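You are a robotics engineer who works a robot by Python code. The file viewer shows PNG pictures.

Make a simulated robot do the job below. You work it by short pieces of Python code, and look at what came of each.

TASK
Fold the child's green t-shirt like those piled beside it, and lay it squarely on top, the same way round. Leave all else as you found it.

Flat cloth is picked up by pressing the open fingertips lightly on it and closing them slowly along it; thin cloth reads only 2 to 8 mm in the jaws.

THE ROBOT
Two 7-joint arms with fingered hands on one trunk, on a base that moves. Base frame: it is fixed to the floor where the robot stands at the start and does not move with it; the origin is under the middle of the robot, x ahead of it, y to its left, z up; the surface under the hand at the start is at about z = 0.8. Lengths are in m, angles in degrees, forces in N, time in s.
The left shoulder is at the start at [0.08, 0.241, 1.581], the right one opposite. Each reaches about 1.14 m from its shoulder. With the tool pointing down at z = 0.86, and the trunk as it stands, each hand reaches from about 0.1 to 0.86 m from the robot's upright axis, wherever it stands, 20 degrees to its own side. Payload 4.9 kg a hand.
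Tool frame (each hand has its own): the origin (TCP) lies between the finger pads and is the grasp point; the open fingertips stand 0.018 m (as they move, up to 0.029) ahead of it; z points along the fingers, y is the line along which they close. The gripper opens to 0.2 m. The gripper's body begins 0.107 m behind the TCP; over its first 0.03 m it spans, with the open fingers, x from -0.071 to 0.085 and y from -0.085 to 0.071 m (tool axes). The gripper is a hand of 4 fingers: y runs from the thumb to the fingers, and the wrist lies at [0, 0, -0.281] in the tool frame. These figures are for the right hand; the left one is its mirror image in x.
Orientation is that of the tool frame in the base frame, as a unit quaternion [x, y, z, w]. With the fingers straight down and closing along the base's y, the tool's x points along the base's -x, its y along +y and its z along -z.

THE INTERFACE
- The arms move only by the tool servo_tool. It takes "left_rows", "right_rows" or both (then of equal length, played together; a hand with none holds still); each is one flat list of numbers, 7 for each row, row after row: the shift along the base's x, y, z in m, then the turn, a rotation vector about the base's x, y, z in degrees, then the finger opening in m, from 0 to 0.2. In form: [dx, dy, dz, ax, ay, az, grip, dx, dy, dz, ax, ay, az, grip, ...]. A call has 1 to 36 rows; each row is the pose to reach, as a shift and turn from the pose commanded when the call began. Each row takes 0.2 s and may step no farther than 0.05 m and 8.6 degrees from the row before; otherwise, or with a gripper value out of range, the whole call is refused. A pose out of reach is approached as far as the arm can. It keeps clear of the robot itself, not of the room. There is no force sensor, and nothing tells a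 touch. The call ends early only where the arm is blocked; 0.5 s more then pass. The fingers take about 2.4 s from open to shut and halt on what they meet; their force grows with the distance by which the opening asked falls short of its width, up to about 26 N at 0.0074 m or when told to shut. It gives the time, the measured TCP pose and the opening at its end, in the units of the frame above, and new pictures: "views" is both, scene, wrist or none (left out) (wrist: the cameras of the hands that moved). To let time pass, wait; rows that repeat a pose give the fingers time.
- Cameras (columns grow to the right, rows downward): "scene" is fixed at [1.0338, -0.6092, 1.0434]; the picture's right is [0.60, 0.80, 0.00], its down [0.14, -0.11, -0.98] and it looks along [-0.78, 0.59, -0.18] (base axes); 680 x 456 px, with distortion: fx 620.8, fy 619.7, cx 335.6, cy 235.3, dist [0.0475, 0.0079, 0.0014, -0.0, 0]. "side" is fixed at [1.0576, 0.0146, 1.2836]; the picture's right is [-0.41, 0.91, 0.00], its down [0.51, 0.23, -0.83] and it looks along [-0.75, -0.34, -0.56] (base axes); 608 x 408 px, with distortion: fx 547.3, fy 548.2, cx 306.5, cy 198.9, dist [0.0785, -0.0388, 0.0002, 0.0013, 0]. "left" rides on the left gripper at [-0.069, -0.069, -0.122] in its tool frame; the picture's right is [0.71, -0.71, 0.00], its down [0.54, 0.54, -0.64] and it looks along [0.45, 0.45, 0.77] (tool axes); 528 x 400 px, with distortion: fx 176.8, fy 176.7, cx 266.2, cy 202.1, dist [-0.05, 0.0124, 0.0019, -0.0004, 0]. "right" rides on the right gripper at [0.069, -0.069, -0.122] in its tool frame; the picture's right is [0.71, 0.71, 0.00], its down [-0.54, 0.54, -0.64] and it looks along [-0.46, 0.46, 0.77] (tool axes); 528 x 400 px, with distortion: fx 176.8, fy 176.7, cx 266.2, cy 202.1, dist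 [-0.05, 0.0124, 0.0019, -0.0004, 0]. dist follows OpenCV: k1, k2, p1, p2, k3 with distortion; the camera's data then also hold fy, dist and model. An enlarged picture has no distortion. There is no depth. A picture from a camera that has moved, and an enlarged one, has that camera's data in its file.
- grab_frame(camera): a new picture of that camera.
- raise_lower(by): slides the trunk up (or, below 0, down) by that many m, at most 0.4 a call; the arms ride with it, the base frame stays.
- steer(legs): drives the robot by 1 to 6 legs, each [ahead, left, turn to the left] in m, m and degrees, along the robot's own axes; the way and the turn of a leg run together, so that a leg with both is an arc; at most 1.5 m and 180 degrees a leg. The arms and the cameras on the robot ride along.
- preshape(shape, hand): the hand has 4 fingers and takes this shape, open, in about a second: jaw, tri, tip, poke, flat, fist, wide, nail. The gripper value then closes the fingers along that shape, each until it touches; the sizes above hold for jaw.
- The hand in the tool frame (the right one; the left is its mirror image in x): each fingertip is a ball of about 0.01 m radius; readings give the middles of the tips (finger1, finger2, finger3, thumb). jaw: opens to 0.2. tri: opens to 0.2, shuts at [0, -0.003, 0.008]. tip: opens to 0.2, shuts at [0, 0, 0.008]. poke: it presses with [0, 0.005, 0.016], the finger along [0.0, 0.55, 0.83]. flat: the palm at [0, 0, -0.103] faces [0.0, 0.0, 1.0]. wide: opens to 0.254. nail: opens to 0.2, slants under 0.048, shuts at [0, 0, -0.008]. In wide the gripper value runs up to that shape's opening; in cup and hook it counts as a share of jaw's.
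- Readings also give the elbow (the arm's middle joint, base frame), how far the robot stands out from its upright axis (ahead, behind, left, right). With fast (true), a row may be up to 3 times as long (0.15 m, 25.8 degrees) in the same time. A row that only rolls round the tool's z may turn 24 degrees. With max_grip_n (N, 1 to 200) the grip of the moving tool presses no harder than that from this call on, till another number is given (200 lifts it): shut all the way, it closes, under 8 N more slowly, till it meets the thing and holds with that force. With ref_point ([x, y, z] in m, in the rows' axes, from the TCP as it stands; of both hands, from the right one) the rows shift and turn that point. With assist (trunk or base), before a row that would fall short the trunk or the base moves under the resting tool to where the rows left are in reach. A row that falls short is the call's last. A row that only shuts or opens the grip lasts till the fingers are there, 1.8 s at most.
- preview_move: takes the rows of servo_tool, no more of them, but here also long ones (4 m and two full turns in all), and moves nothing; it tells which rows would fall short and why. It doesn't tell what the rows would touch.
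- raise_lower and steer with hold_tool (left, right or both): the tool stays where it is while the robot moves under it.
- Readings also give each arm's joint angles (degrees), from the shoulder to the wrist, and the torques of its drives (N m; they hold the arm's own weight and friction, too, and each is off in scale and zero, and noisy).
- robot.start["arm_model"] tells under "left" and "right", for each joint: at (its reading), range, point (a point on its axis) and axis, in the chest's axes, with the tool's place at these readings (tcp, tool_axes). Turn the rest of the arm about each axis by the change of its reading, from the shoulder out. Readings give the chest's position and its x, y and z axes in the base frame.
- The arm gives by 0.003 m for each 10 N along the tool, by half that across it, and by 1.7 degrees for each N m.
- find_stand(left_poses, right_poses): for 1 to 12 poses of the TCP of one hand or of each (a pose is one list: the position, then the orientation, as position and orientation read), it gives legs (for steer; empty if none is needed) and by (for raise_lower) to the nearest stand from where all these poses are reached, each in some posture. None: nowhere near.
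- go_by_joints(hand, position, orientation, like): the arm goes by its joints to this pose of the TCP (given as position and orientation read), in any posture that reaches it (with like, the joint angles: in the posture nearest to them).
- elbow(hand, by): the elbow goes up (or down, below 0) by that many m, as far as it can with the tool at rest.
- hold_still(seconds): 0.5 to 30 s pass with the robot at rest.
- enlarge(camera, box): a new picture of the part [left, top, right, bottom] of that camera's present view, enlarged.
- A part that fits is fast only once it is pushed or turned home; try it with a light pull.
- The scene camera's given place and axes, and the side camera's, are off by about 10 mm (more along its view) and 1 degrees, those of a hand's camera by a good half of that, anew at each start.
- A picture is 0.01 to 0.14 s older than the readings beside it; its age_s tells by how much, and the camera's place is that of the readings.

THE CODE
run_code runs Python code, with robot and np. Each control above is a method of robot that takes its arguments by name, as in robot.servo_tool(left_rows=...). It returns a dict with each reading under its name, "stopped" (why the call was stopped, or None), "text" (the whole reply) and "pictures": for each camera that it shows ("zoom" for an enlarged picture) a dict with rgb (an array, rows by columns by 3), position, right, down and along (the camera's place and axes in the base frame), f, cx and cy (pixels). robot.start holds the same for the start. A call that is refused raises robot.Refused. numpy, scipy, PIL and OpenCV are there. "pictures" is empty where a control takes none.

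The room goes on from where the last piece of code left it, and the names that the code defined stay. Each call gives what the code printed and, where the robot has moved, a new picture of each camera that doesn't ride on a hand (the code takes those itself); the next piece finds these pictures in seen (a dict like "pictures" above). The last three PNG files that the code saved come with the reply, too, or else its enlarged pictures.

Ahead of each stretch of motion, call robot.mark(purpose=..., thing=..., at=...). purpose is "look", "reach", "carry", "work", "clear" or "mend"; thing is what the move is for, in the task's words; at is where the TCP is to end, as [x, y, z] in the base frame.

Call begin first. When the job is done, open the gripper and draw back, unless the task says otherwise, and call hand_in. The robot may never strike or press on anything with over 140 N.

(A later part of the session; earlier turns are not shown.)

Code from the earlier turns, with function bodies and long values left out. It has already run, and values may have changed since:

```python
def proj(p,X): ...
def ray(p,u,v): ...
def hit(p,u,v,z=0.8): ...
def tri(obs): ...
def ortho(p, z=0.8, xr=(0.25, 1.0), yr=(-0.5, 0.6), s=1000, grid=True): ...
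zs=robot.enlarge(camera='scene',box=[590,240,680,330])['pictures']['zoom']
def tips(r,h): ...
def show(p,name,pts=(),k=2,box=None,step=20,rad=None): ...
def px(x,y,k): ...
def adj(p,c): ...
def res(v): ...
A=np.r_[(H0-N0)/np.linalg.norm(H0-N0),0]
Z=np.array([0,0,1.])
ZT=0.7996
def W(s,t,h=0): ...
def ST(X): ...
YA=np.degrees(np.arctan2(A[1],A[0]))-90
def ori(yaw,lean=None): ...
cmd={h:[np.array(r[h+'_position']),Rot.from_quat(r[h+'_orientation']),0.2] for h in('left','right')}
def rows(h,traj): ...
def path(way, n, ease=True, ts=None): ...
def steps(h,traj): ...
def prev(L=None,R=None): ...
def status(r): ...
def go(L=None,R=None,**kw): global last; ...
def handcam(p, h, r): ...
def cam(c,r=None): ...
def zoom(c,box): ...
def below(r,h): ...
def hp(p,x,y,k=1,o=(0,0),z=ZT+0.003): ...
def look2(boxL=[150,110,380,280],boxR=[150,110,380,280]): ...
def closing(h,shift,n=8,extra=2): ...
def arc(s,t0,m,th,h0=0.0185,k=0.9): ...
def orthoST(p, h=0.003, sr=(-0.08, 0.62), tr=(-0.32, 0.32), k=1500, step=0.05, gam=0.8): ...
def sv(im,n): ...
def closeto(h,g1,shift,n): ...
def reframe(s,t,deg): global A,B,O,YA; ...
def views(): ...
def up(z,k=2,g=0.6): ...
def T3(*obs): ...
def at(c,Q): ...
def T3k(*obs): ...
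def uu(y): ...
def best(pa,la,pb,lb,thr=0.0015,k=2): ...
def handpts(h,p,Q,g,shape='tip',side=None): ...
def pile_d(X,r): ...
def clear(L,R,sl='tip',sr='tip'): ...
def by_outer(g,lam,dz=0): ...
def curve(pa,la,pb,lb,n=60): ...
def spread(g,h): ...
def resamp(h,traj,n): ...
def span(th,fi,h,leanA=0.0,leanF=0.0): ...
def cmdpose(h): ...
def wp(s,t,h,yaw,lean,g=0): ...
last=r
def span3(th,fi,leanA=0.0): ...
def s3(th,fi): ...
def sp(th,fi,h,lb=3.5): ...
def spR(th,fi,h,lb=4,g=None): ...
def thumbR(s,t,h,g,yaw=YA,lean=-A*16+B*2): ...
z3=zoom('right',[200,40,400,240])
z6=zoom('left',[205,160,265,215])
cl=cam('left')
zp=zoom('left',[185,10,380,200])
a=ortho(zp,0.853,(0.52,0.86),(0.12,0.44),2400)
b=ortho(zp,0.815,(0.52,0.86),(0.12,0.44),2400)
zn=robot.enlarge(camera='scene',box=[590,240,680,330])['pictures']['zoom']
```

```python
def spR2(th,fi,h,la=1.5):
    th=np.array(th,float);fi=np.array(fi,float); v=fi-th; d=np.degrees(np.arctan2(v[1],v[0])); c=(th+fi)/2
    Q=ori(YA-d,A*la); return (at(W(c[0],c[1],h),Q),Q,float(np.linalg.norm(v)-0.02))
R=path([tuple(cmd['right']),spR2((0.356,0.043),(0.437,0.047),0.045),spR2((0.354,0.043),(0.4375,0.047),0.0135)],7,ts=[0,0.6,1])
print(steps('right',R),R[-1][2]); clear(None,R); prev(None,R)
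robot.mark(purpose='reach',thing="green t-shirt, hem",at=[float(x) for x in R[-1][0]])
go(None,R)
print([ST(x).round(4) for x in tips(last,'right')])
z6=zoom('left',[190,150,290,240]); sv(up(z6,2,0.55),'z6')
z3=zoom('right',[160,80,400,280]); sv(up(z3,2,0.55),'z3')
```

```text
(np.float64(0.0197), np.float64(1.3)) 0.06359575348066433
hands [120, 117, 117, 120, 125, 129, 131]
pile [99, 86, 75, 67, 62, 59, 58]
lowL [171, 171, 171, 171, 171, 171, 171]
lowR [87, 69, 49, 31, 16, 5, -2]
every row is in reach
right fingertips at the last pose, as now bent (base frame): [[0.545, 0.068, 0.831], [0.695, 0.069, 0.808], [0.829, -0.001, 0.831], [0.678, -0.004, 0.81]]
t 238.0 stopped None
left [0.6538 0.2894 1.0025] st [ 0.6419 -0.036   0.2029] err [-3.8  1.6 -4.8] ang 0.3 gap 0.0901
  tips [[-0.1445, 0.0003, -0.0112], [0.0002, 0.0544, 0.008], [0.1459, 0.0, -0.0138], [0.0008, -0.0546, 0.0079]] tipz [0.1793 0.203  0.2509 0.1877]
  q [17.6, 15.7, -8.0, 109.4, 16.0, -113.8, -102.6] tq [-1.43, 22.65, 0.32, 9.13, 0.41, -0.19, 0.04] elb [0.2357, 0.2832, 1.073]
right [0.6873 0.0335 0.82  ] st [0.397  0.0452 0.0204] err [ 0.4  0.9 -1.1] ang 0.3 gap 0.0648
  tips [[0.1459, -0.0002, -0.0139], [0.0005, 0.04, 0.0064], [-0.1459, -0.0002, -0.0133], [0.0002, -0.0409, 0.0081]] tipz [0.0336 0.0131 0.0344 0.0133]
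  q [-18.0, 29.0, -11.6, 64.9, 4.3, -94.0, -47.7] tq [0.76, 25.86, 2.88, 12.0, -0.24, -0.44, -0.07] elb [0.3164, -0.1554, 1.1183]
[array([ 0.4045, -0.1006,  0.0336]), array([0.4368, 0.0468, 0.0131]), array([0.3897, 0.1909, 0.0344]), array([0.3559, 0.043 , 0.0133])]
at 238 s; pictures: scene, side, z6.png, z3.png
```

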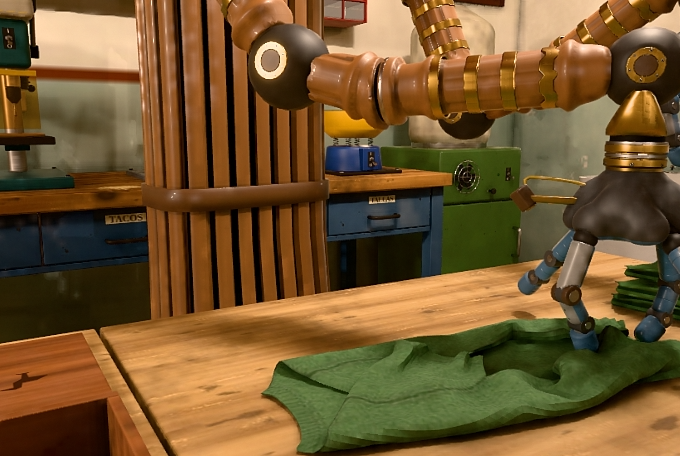

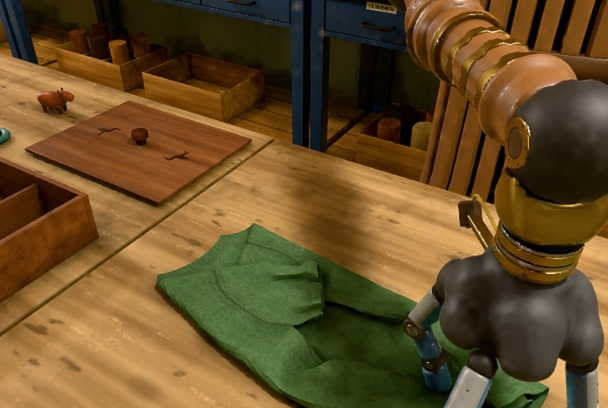

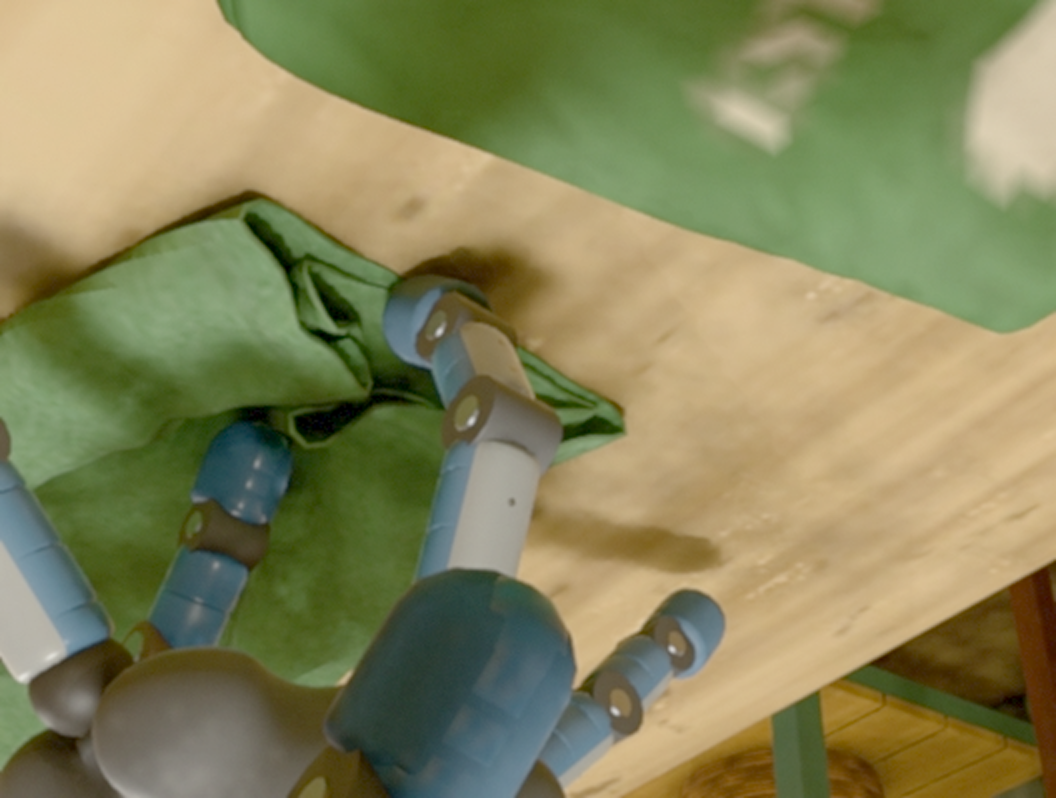

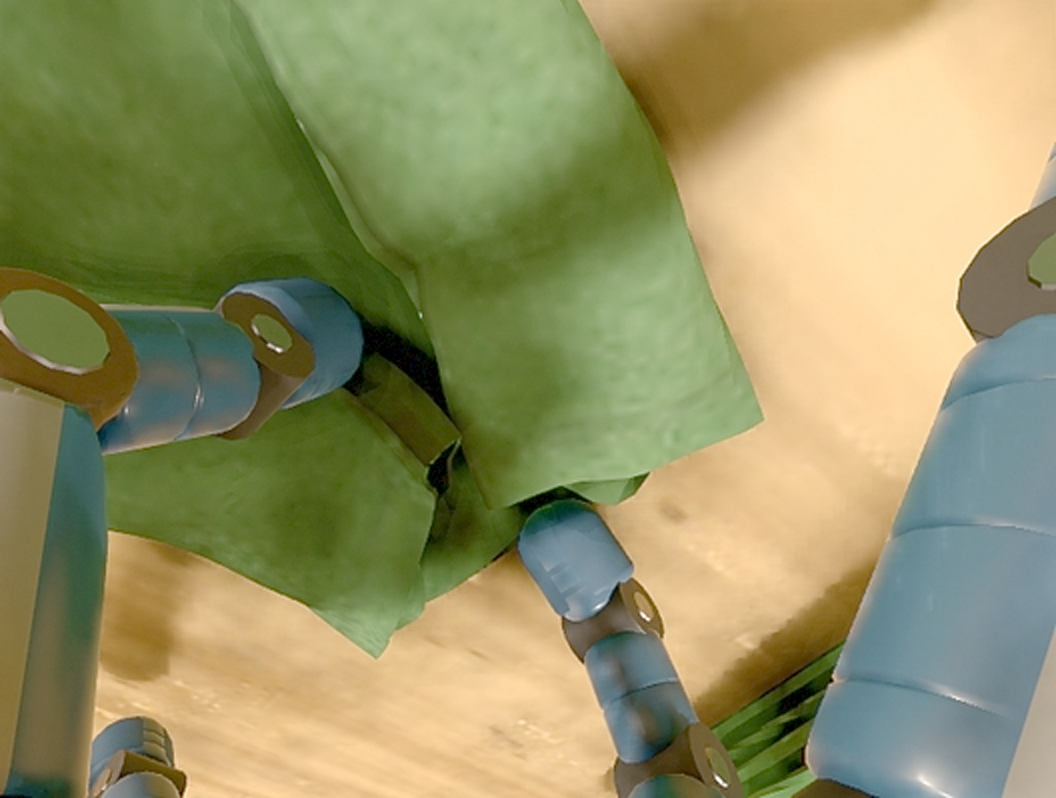

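```python
R=closeto('right',0.024,-0.022*uu(3)-0.001*Z,8)
go(None,R)
print([ST(x).round(4) for x in tips(last,'right')])
z6=zoom('left',[185,150,285,240]); sv(up(z6,2,0.55),'z6')
z3=zoom('right',[160,80,400,280]); sv(up(z3,2,0.55),'z3')
z5=zoom('scene',[520,280,680,400]); sv(up(z5,2,0.6),'z5')
```

```text
t 240.1 stopped None
left [0.654  0.2893 1.0024] st [ 0.6419 -0.0357  0.2028] err [-3.6  1.5 -4.9] ang 0.3 gap 0.0901
  tips [[-0.1445, 0.0003, -0.0112], [0.0002, 0.0544, 0.008], [0.1459, 0.0, -0.0138], [0.0008, -0.0546, 0.0079]] tipz [0.1792 0.2029 0.2508 0.1876]
  q [17.6, 15.8, -8.0, 109.4, 16.0, -113.7, -102.6] tq [-1.56, 22.71, 0.33, 9.41, 0.43, -0.27, 0.05] elb [0.2357, 0.2832, 1.073]
right [0.6838 0.012  0.8201] st [0.3752 0.0458 0.0205] err [2.2 0.8 0. ] ang 0.3 gap 0.0257
  tips [[0.1461, 0.0, -0.0135], [0.0013, 0.0193, 0.0065], [-0.1456, -0.0006, -0.0138], [0.0001, -0.0216, 0.0068]] tipz [0.0335 0.0134 0.0348 0.0143]
  q [-16.2, 27.0, -11.5, 68.0, 3.7, -95.1, -49.4] tq [0.65, 25.24, 3.24, 12.58, -0.1, -0.1, -0.07] elb [0.3043, -0.1698, 1.1099]
[array([ 0.383 , -0.1001,  0.0335]), array([0.3943, 0.0455, 0.0134]), array([0.3676, 0.1912, 0.0348]), array([0.3534, 0.0447, 0.0143])]
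at 240 s; pictures: scene, side, z6.png, z3.png, z5.png
```

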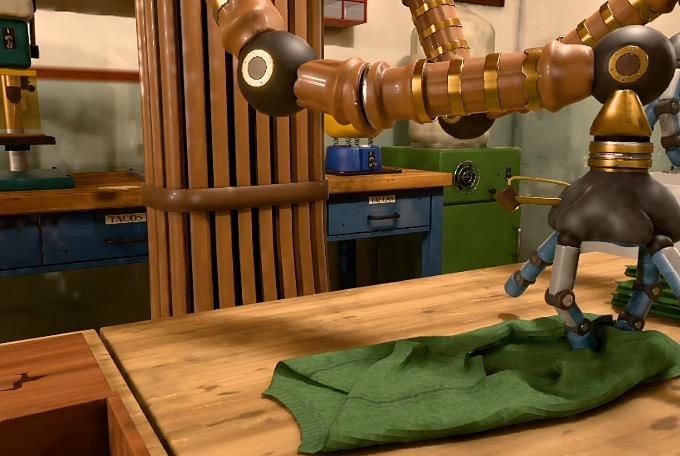

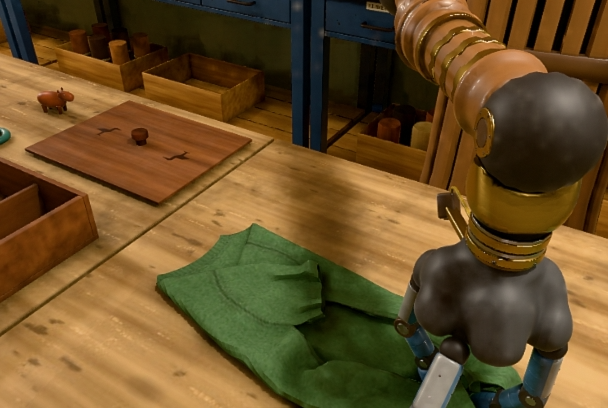

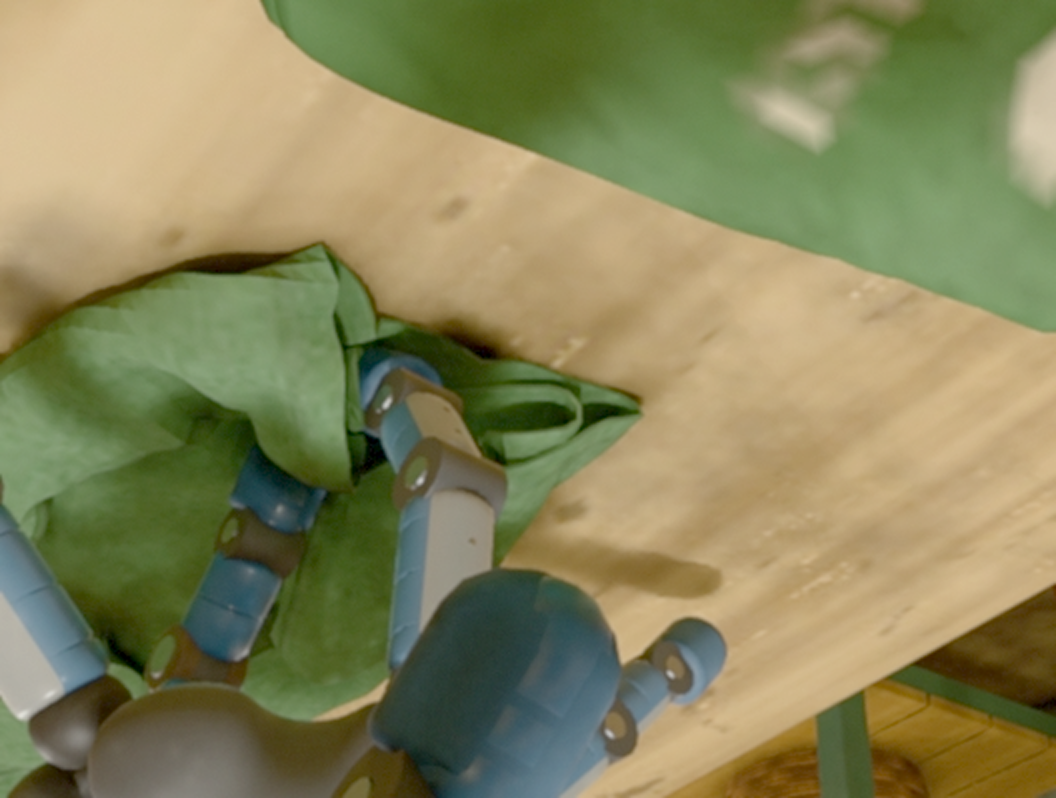

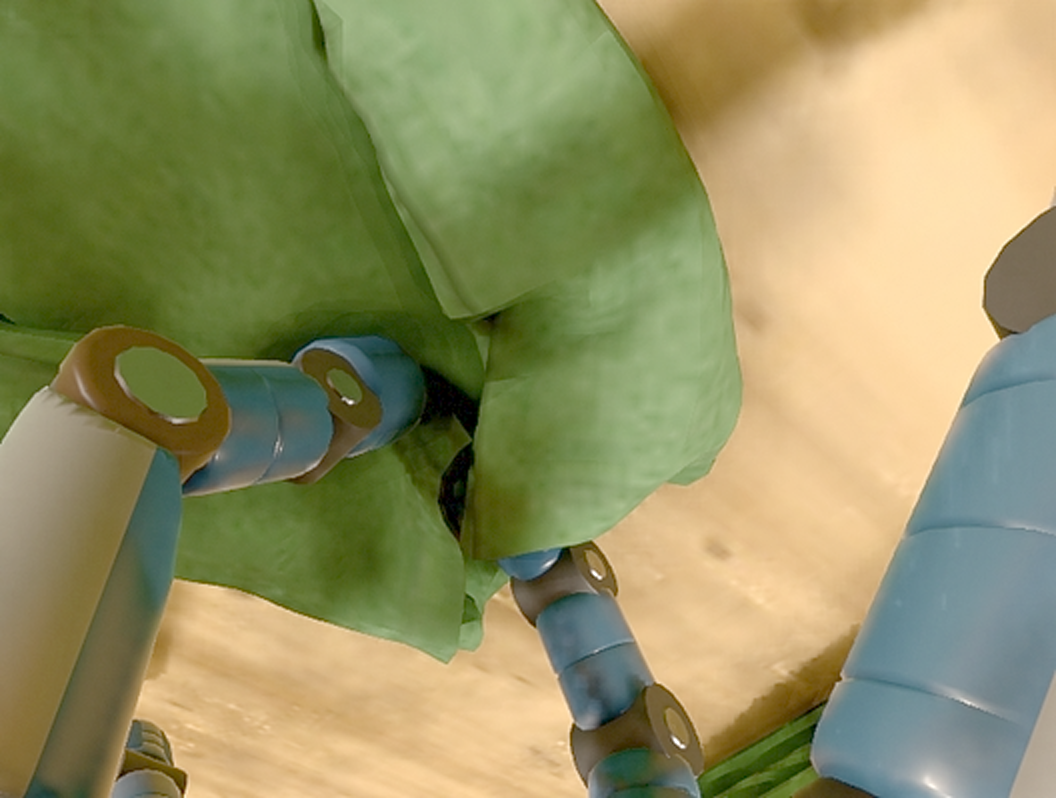

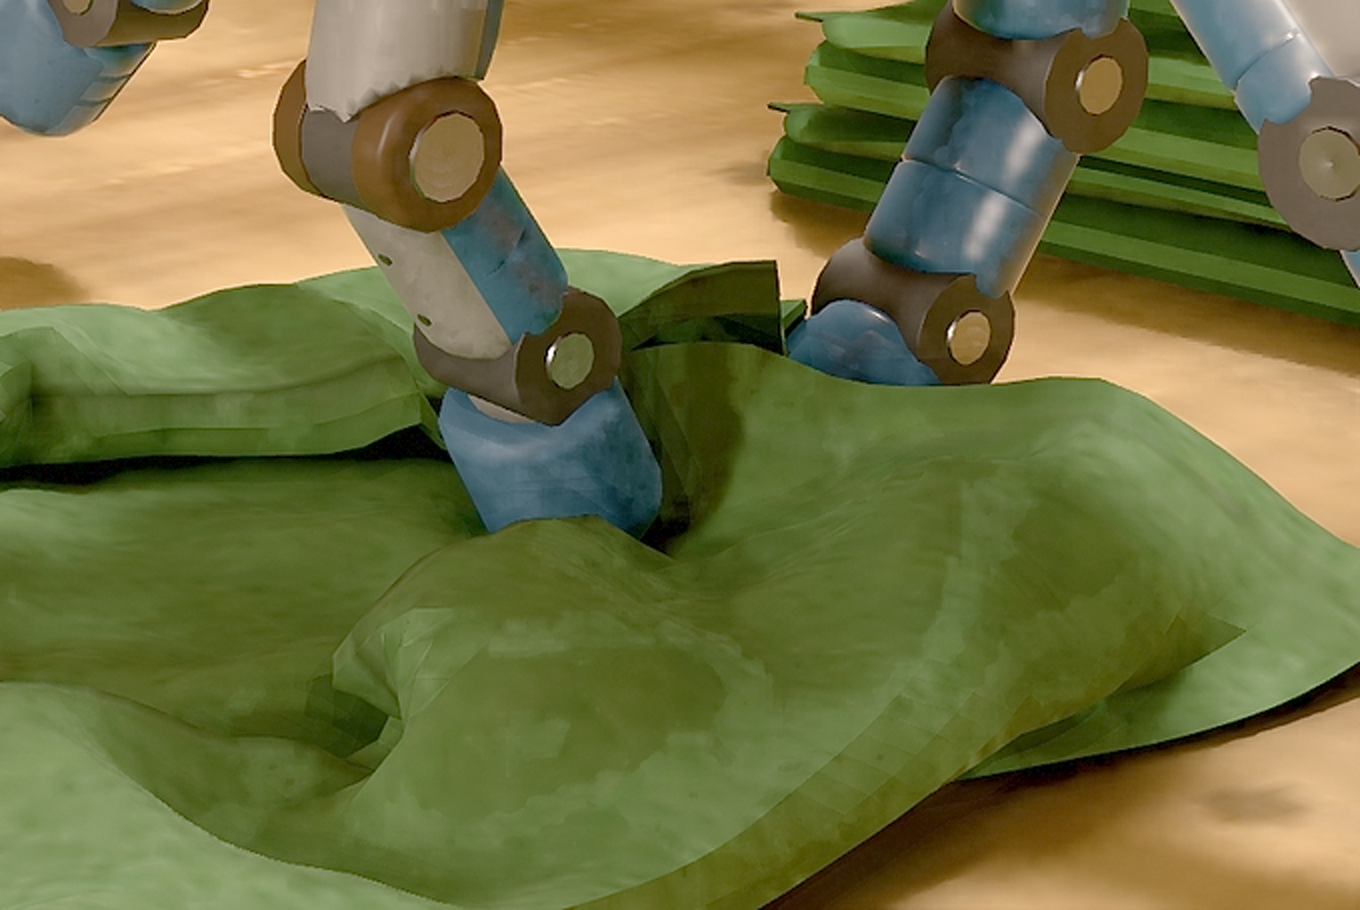

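```python
R=closeto('right',0.008,-0.008*uu(3),3); p,Q,g=R[-1]; R+=[(p,Q,0.0)]
go(None,R)
z6=zoom('left',[185,150,285,240]); sv(up(z6,2,0.55),'z6')
z3=zoom('right',[160,80,400,280]); sv(up(z3,2,0.55),'z3')
z5=zoom('scene',[520,280,680,400]); sv(up(z5,2,0.6),'z5')
```

```text
t 241.9 stopped None
left [0.6542 0.2893 1.0025] st [ 0.6419 -0.0356  0.2029] err [-3.4  1.5 -4.8] ang 0.3 gap 0.0901
  tips [[-0.1445, 0.0003, -0.0112], [0.0002, 0.0544, 0.008], [0.1459, 0.0, -0.0138], [0.0008, -0.0546, 0.0079]] tipz [0.1793 0.203  0.2509 0.1877]
  q [17.6, 15.7, -8.0, 109.5, 16.0, -113.8, -102.6] tq [-1.35, 22.04, 0.14, 9.47, 0.4, -0.28, 0.0] elb [0.2357, 0.2832, 1.073]
right [0.6801 0.0031 0.8165] st [0.3657 0.0439 0.0169] err [ 0.4 -0.3 -3.6] ang 0.6 gap 0.0214
  tips [[0.1201, 0.0007, 0.0045], [-0.0002, 0.0072, 0.0007], [-0.1181, 0.0001, 0.0049], [0.0003, -0.0128, 0.0031]] tipz [0.0119 0.0159 0.0125 0.0143]
  q [-15.6, 26.3, -11.5, 68.7, 3.5, -95.3, -49.9] tq [0.38, 28.96, 2.44, 14.83, -0.21, -0.31, -0.1] elb [0.3029, -0.1711, 1.1093]
at 242 s; pictures: scene, side, z6.png, z3.png, z5.png
```

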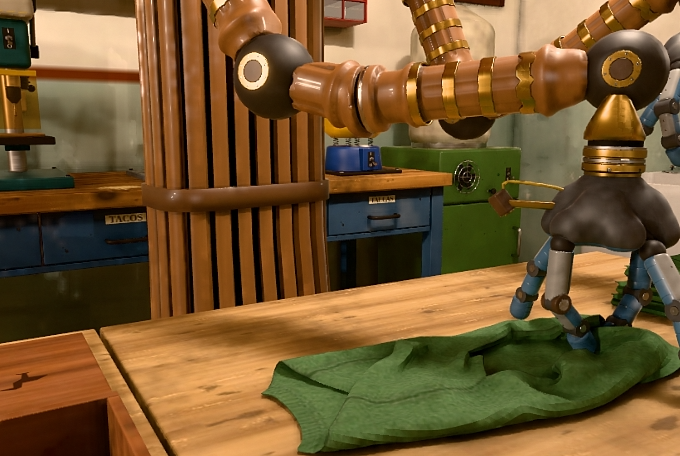

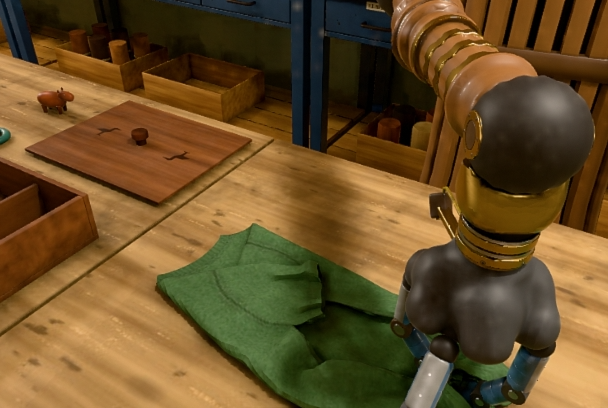

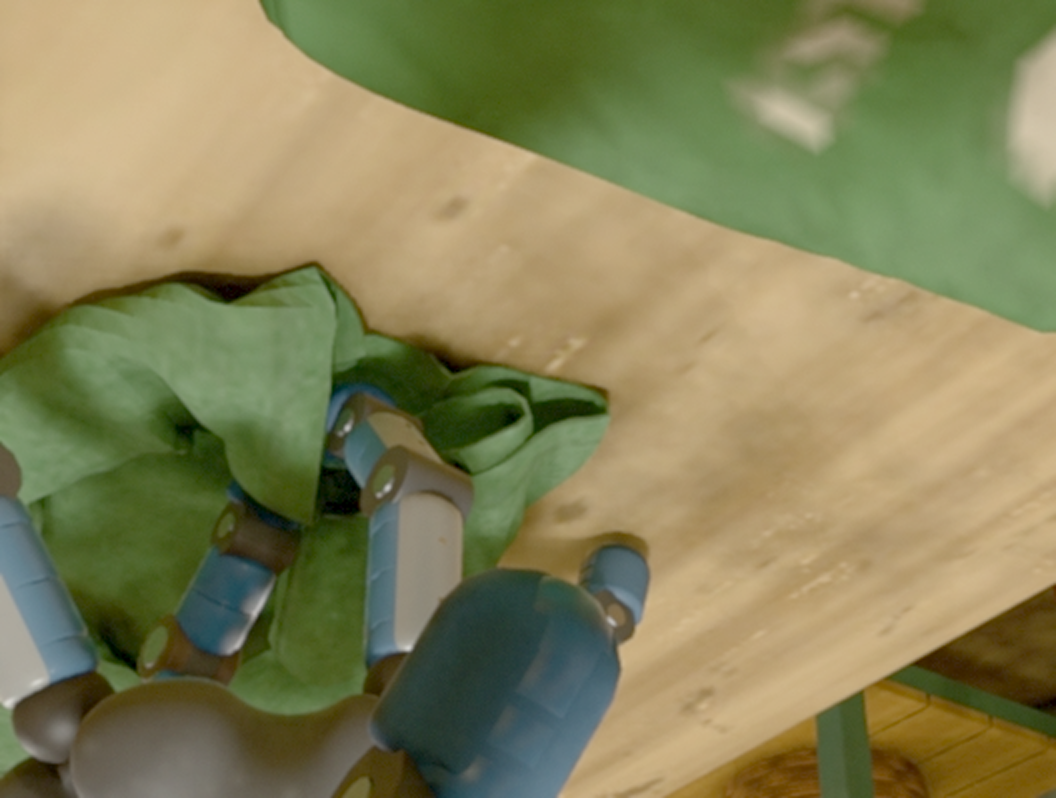

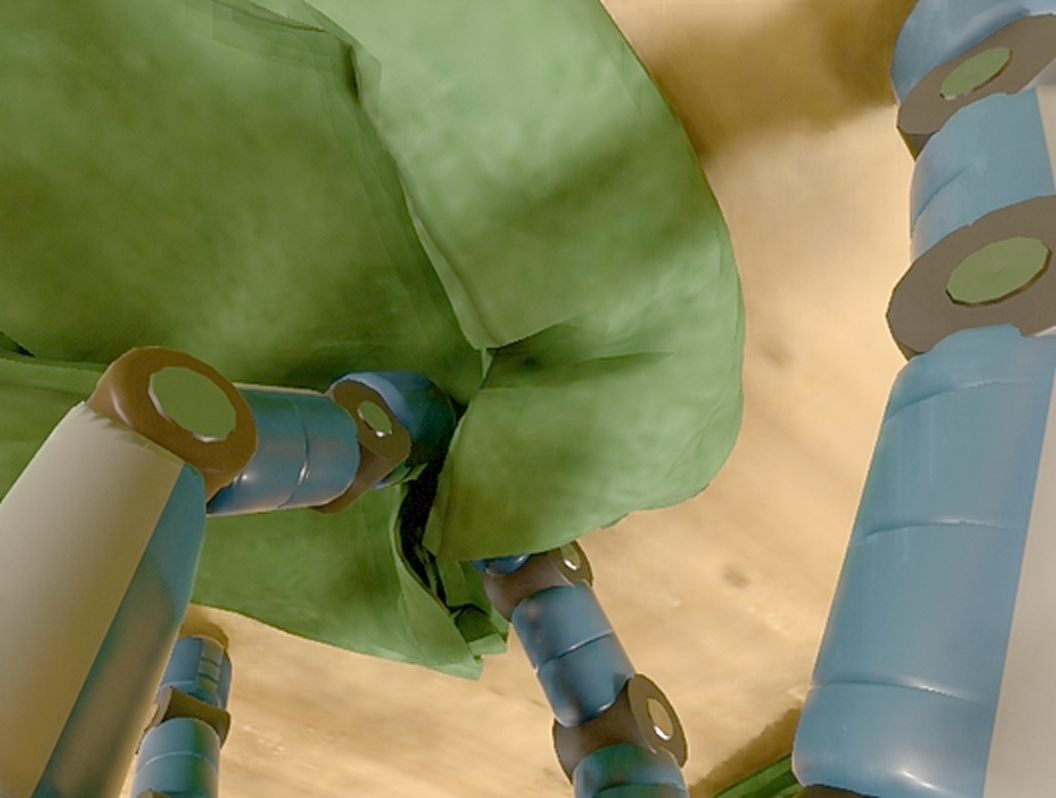

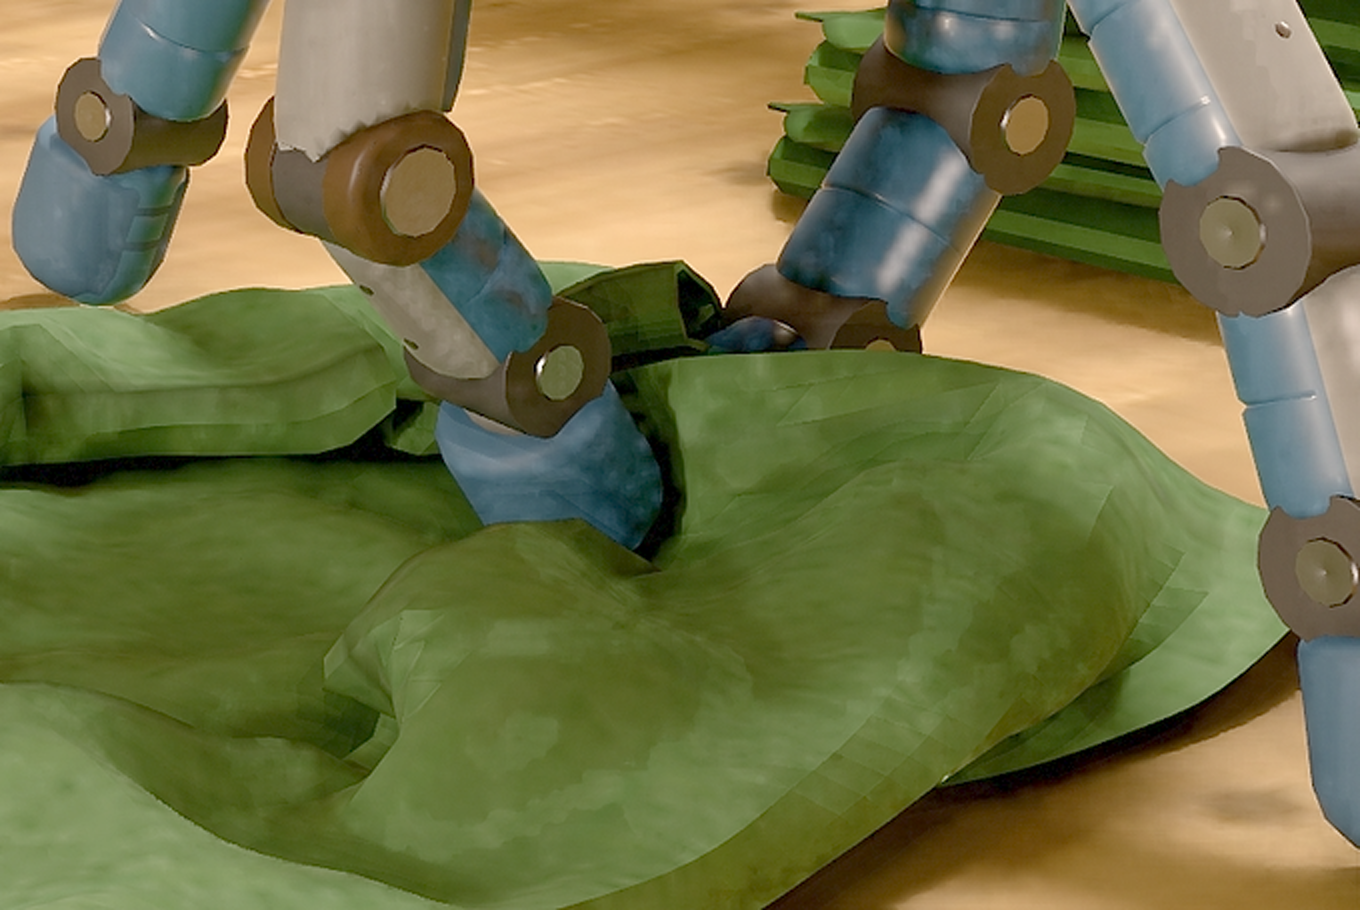

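```python
R=path([tuple(cmd['right']),wp(0.360,0.044,0.04,YA-3,-A*3),wp(0.338,0.043,0.085,YA-3,-A*14)],6)
print(steps('right',R))
robot.mark(purpose='work',thing="green t-shirt, fold in half",at=[float(x) for x in R[-1][0]])
go(None,R)
z6=zoom('left',[170,160,290,265]); sv(up(z6,2,0.55),'z6')
z3=zoom('right',[160,60,400,280]); sv(up(z3,2,0.55),'z3')
z5=zoom('scene',[460,250,680,420]); sv(up(z5,2,0.6),'z5')
```

```text
(np.float64(0.0162), np.float64(3.2))
t 243.7 stopped None
left [0.6544 0.2891 1.0025] st [ 0.6418 -0.0353  0.2029] err [-3.2  1.3 -4.8] ang 0.3 gap 0.0901
  tips [[-0.1445, 0.0003, -0.0112], [0.0002, 0.0544, 0.008], [0.1459, 0.0, -0.0138], [0.0008, -0.0546, 0.0079]] tipz [0.1793 0.203  0.2509 0.1877]
  q [17.6, 15.8, -8.0, 109.5, 16.0, -113.8, -102.6] tq [-1.33, 22.03, 0.42, 9.75, 0.35, -0.28, 0.03] elb [0.2357, 0.2832, 1.073]
right [ 0.6742 -0.0248  0.8886] st [0.3372 0.0434 0.089 ] err [ 0.6  1.1 -3.8] ang 0.1 gap 0.0208
  tips [[0.1159, 0.0, 0.0054], [-0.0002, 0.0072, 0.0007], [-0.1161, -0.0003, 0.0055], [0.0003, -0.0128, 0.0031]] tipz [0.0851 0.0901 0.0823 0.0829]
  q [-9.8, 19.7, -6.1, 87.4, 14.6, -100.0, -57.0] tq [-0.61, 27.97, 1.96, 15.94, 0.47, 0.01, -0.04] elb [0.2647, -0.2017, 1.086]
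at 247 s; pictures: scene, side, z6.png, z3.png, z5.png
```

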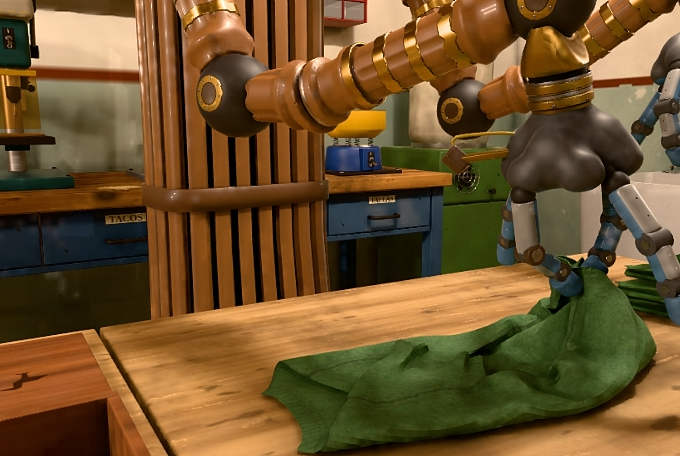

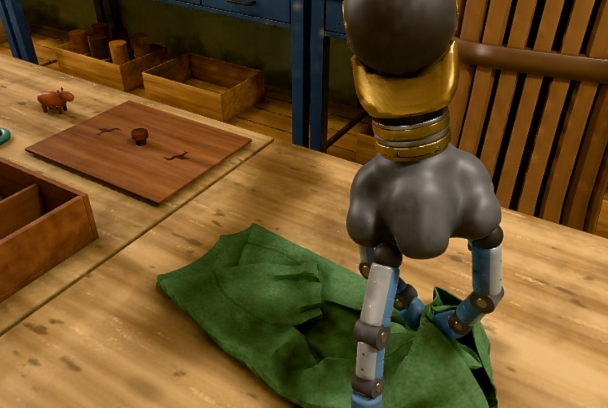

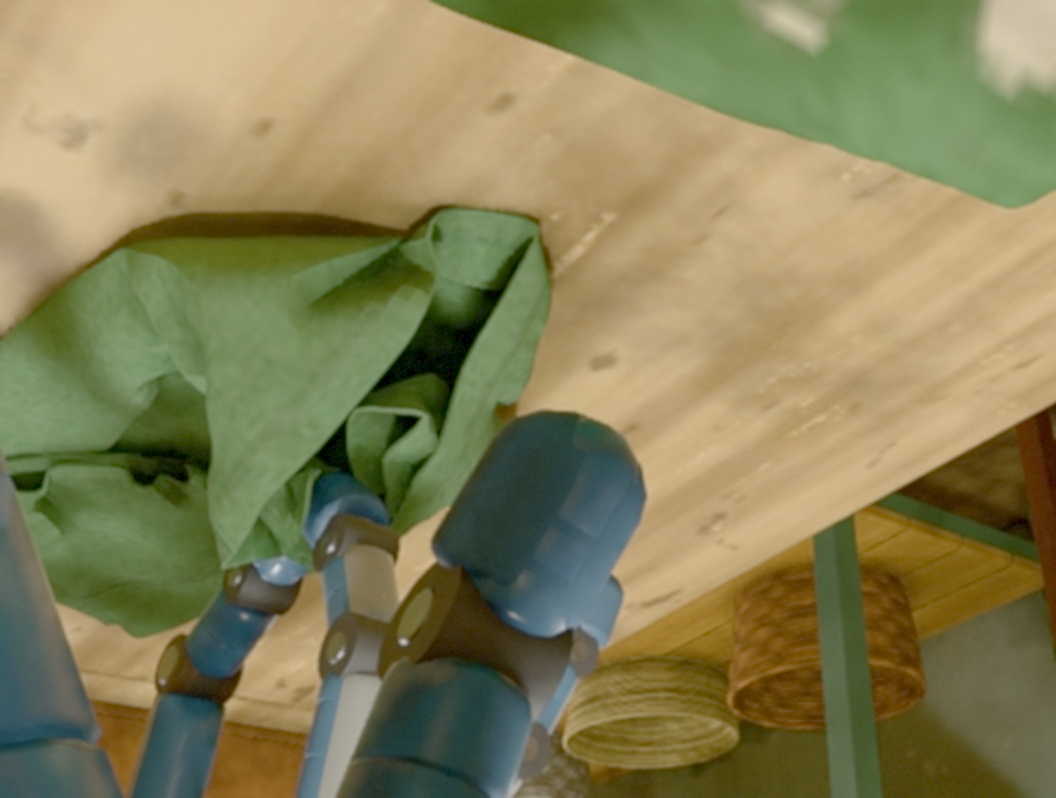

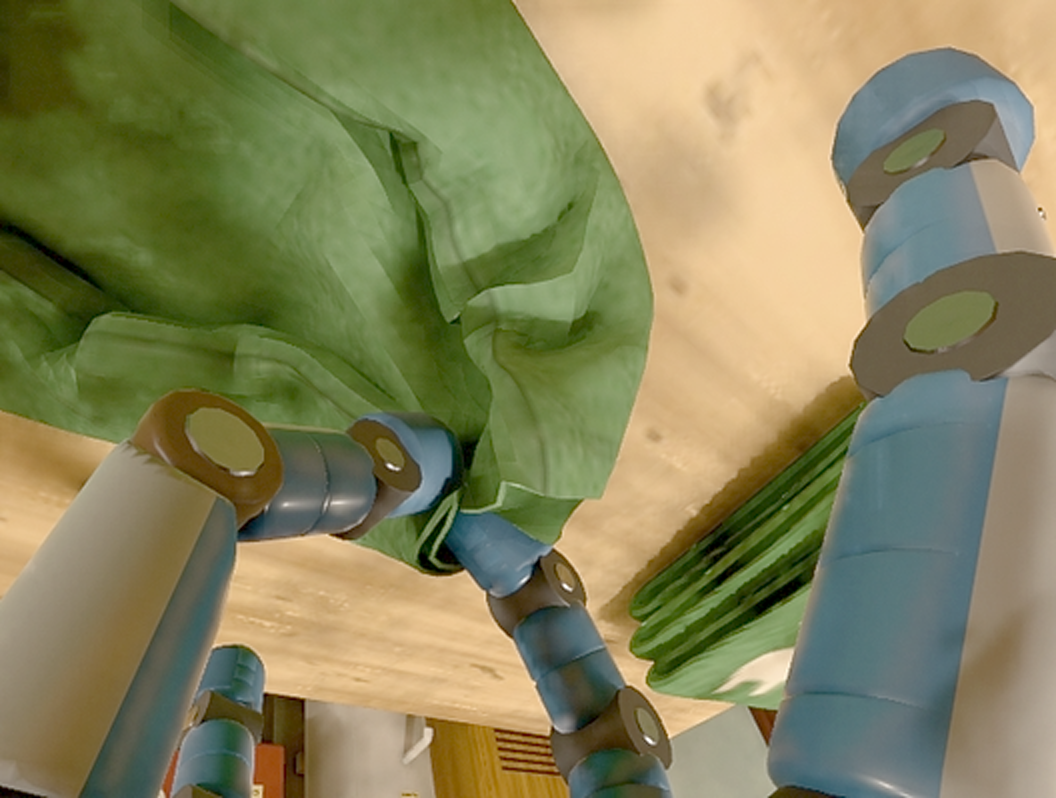

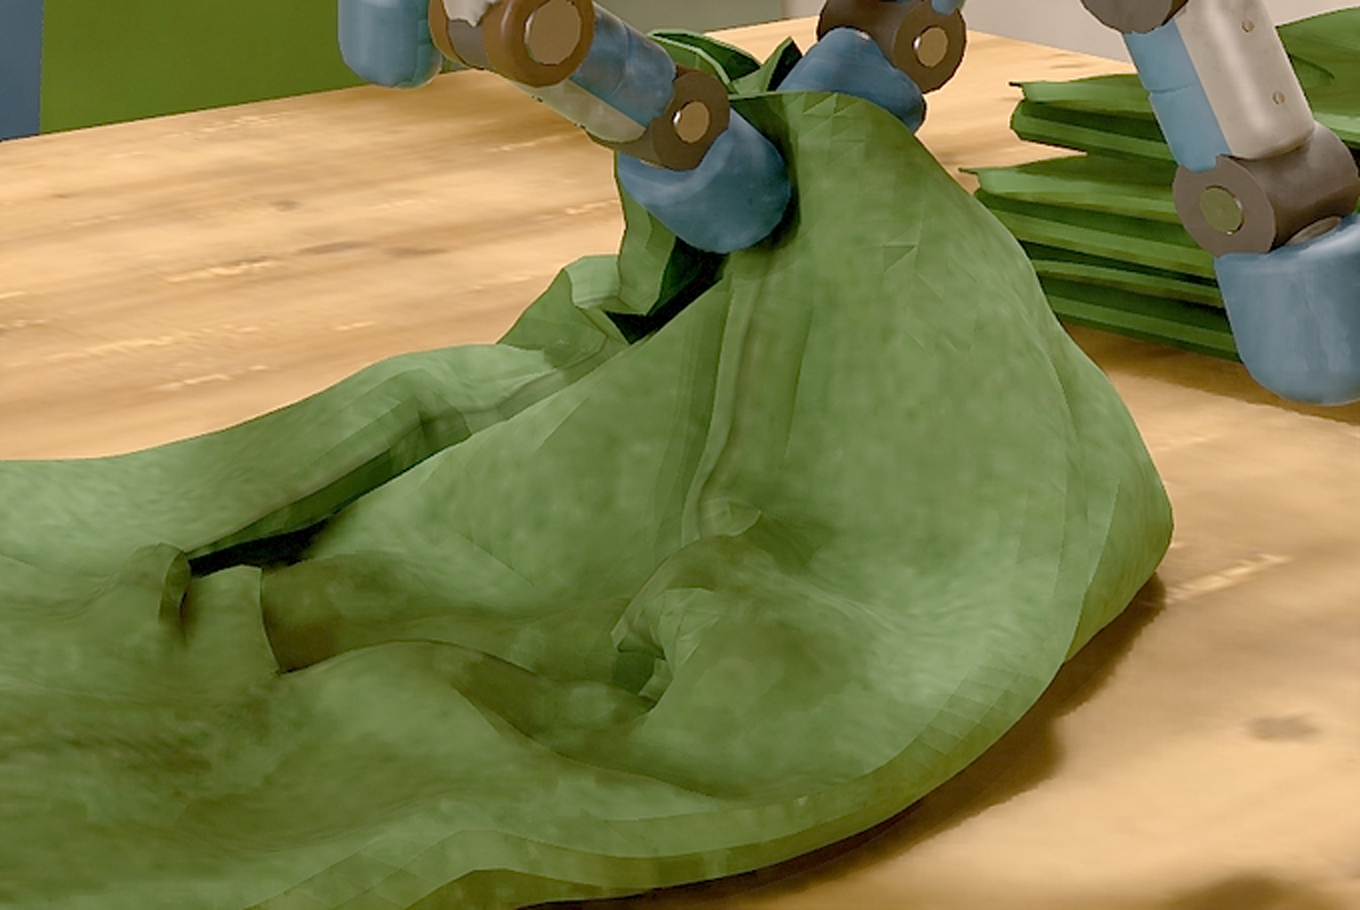

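```python
R=path([tuple(cmd['right']),wp(0.364,0.045,0.048,YA-3,-A*5),wp(0.372,0.046,0.022,YA-3,-A*3)],6)
print(steps('right',R))
robot.mark(purpose='mend',thing="green t-shirt, hem (front layer slipped)",at=[float(x) for x in R[-1][0]])
go(None,R)
z6=zoom('left',[185,150,285,240]); sv(up(z6,2,0.55),'z6')
z3=zoom('right',[160,80,400,280]); sv(up(z3,2,0.55),'z3')
z5=zoom('scene',[460,250,680,420]); sv(up(z5,2,0.6),'z5')
```

```text
(np.float64(0.0147), np.float64(2.8))
t 248.9 stopped None
left [0.6541 0.2892 1.0025] st [ 0.6418 -0.0356  0.2029] err [-3.5  1.4 -4.8] ang 0.3 gap 0.0901
  tips [[-0.1445, 0.0003, -0.0112], [0.0002, 0.0544, 0.008], [0.1459, 0.0, -0.0138], [0.0008, -0.0546, 0.0079]] tipz [0.1793 0.203  0.2509 0.1877]
  q [17.6, 15.7, -8.0, 109.5, 16.0, -113.8, -102.6] tq [-1.56, 22.07, 0.42, 9.62, 0.44, -0.29, 0.04] elb [0.2357, 0.2832, 1.073]
right [0.6835 0.0107 0.8252] st [0.3738 0.0458 0.0256] err [ 0.2  2.3 -4.4] ang 0.2 gap 0.0208
  tips [[0.1159, 0.0, 0.0054], [-0.0002, 0.0072, 0.0007], [-0.1161, -0.0003, 0.0055], [0.0003, -0.0128, 0.0031]] tipz [0.0202 0.0253 0.0201 0.0219]
  q [-14.8, 25.2, -10.6, 71.5, 6.7, -94.4, -51.1] tq [0.56, 30.03, 3.09, 16.5, 0.03, -0.04, -0.03] elb [0.2969, -0.1738, 1.1038]
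at 249 s; pictures: scene, side, z6.png, z3.png, z5.png
```

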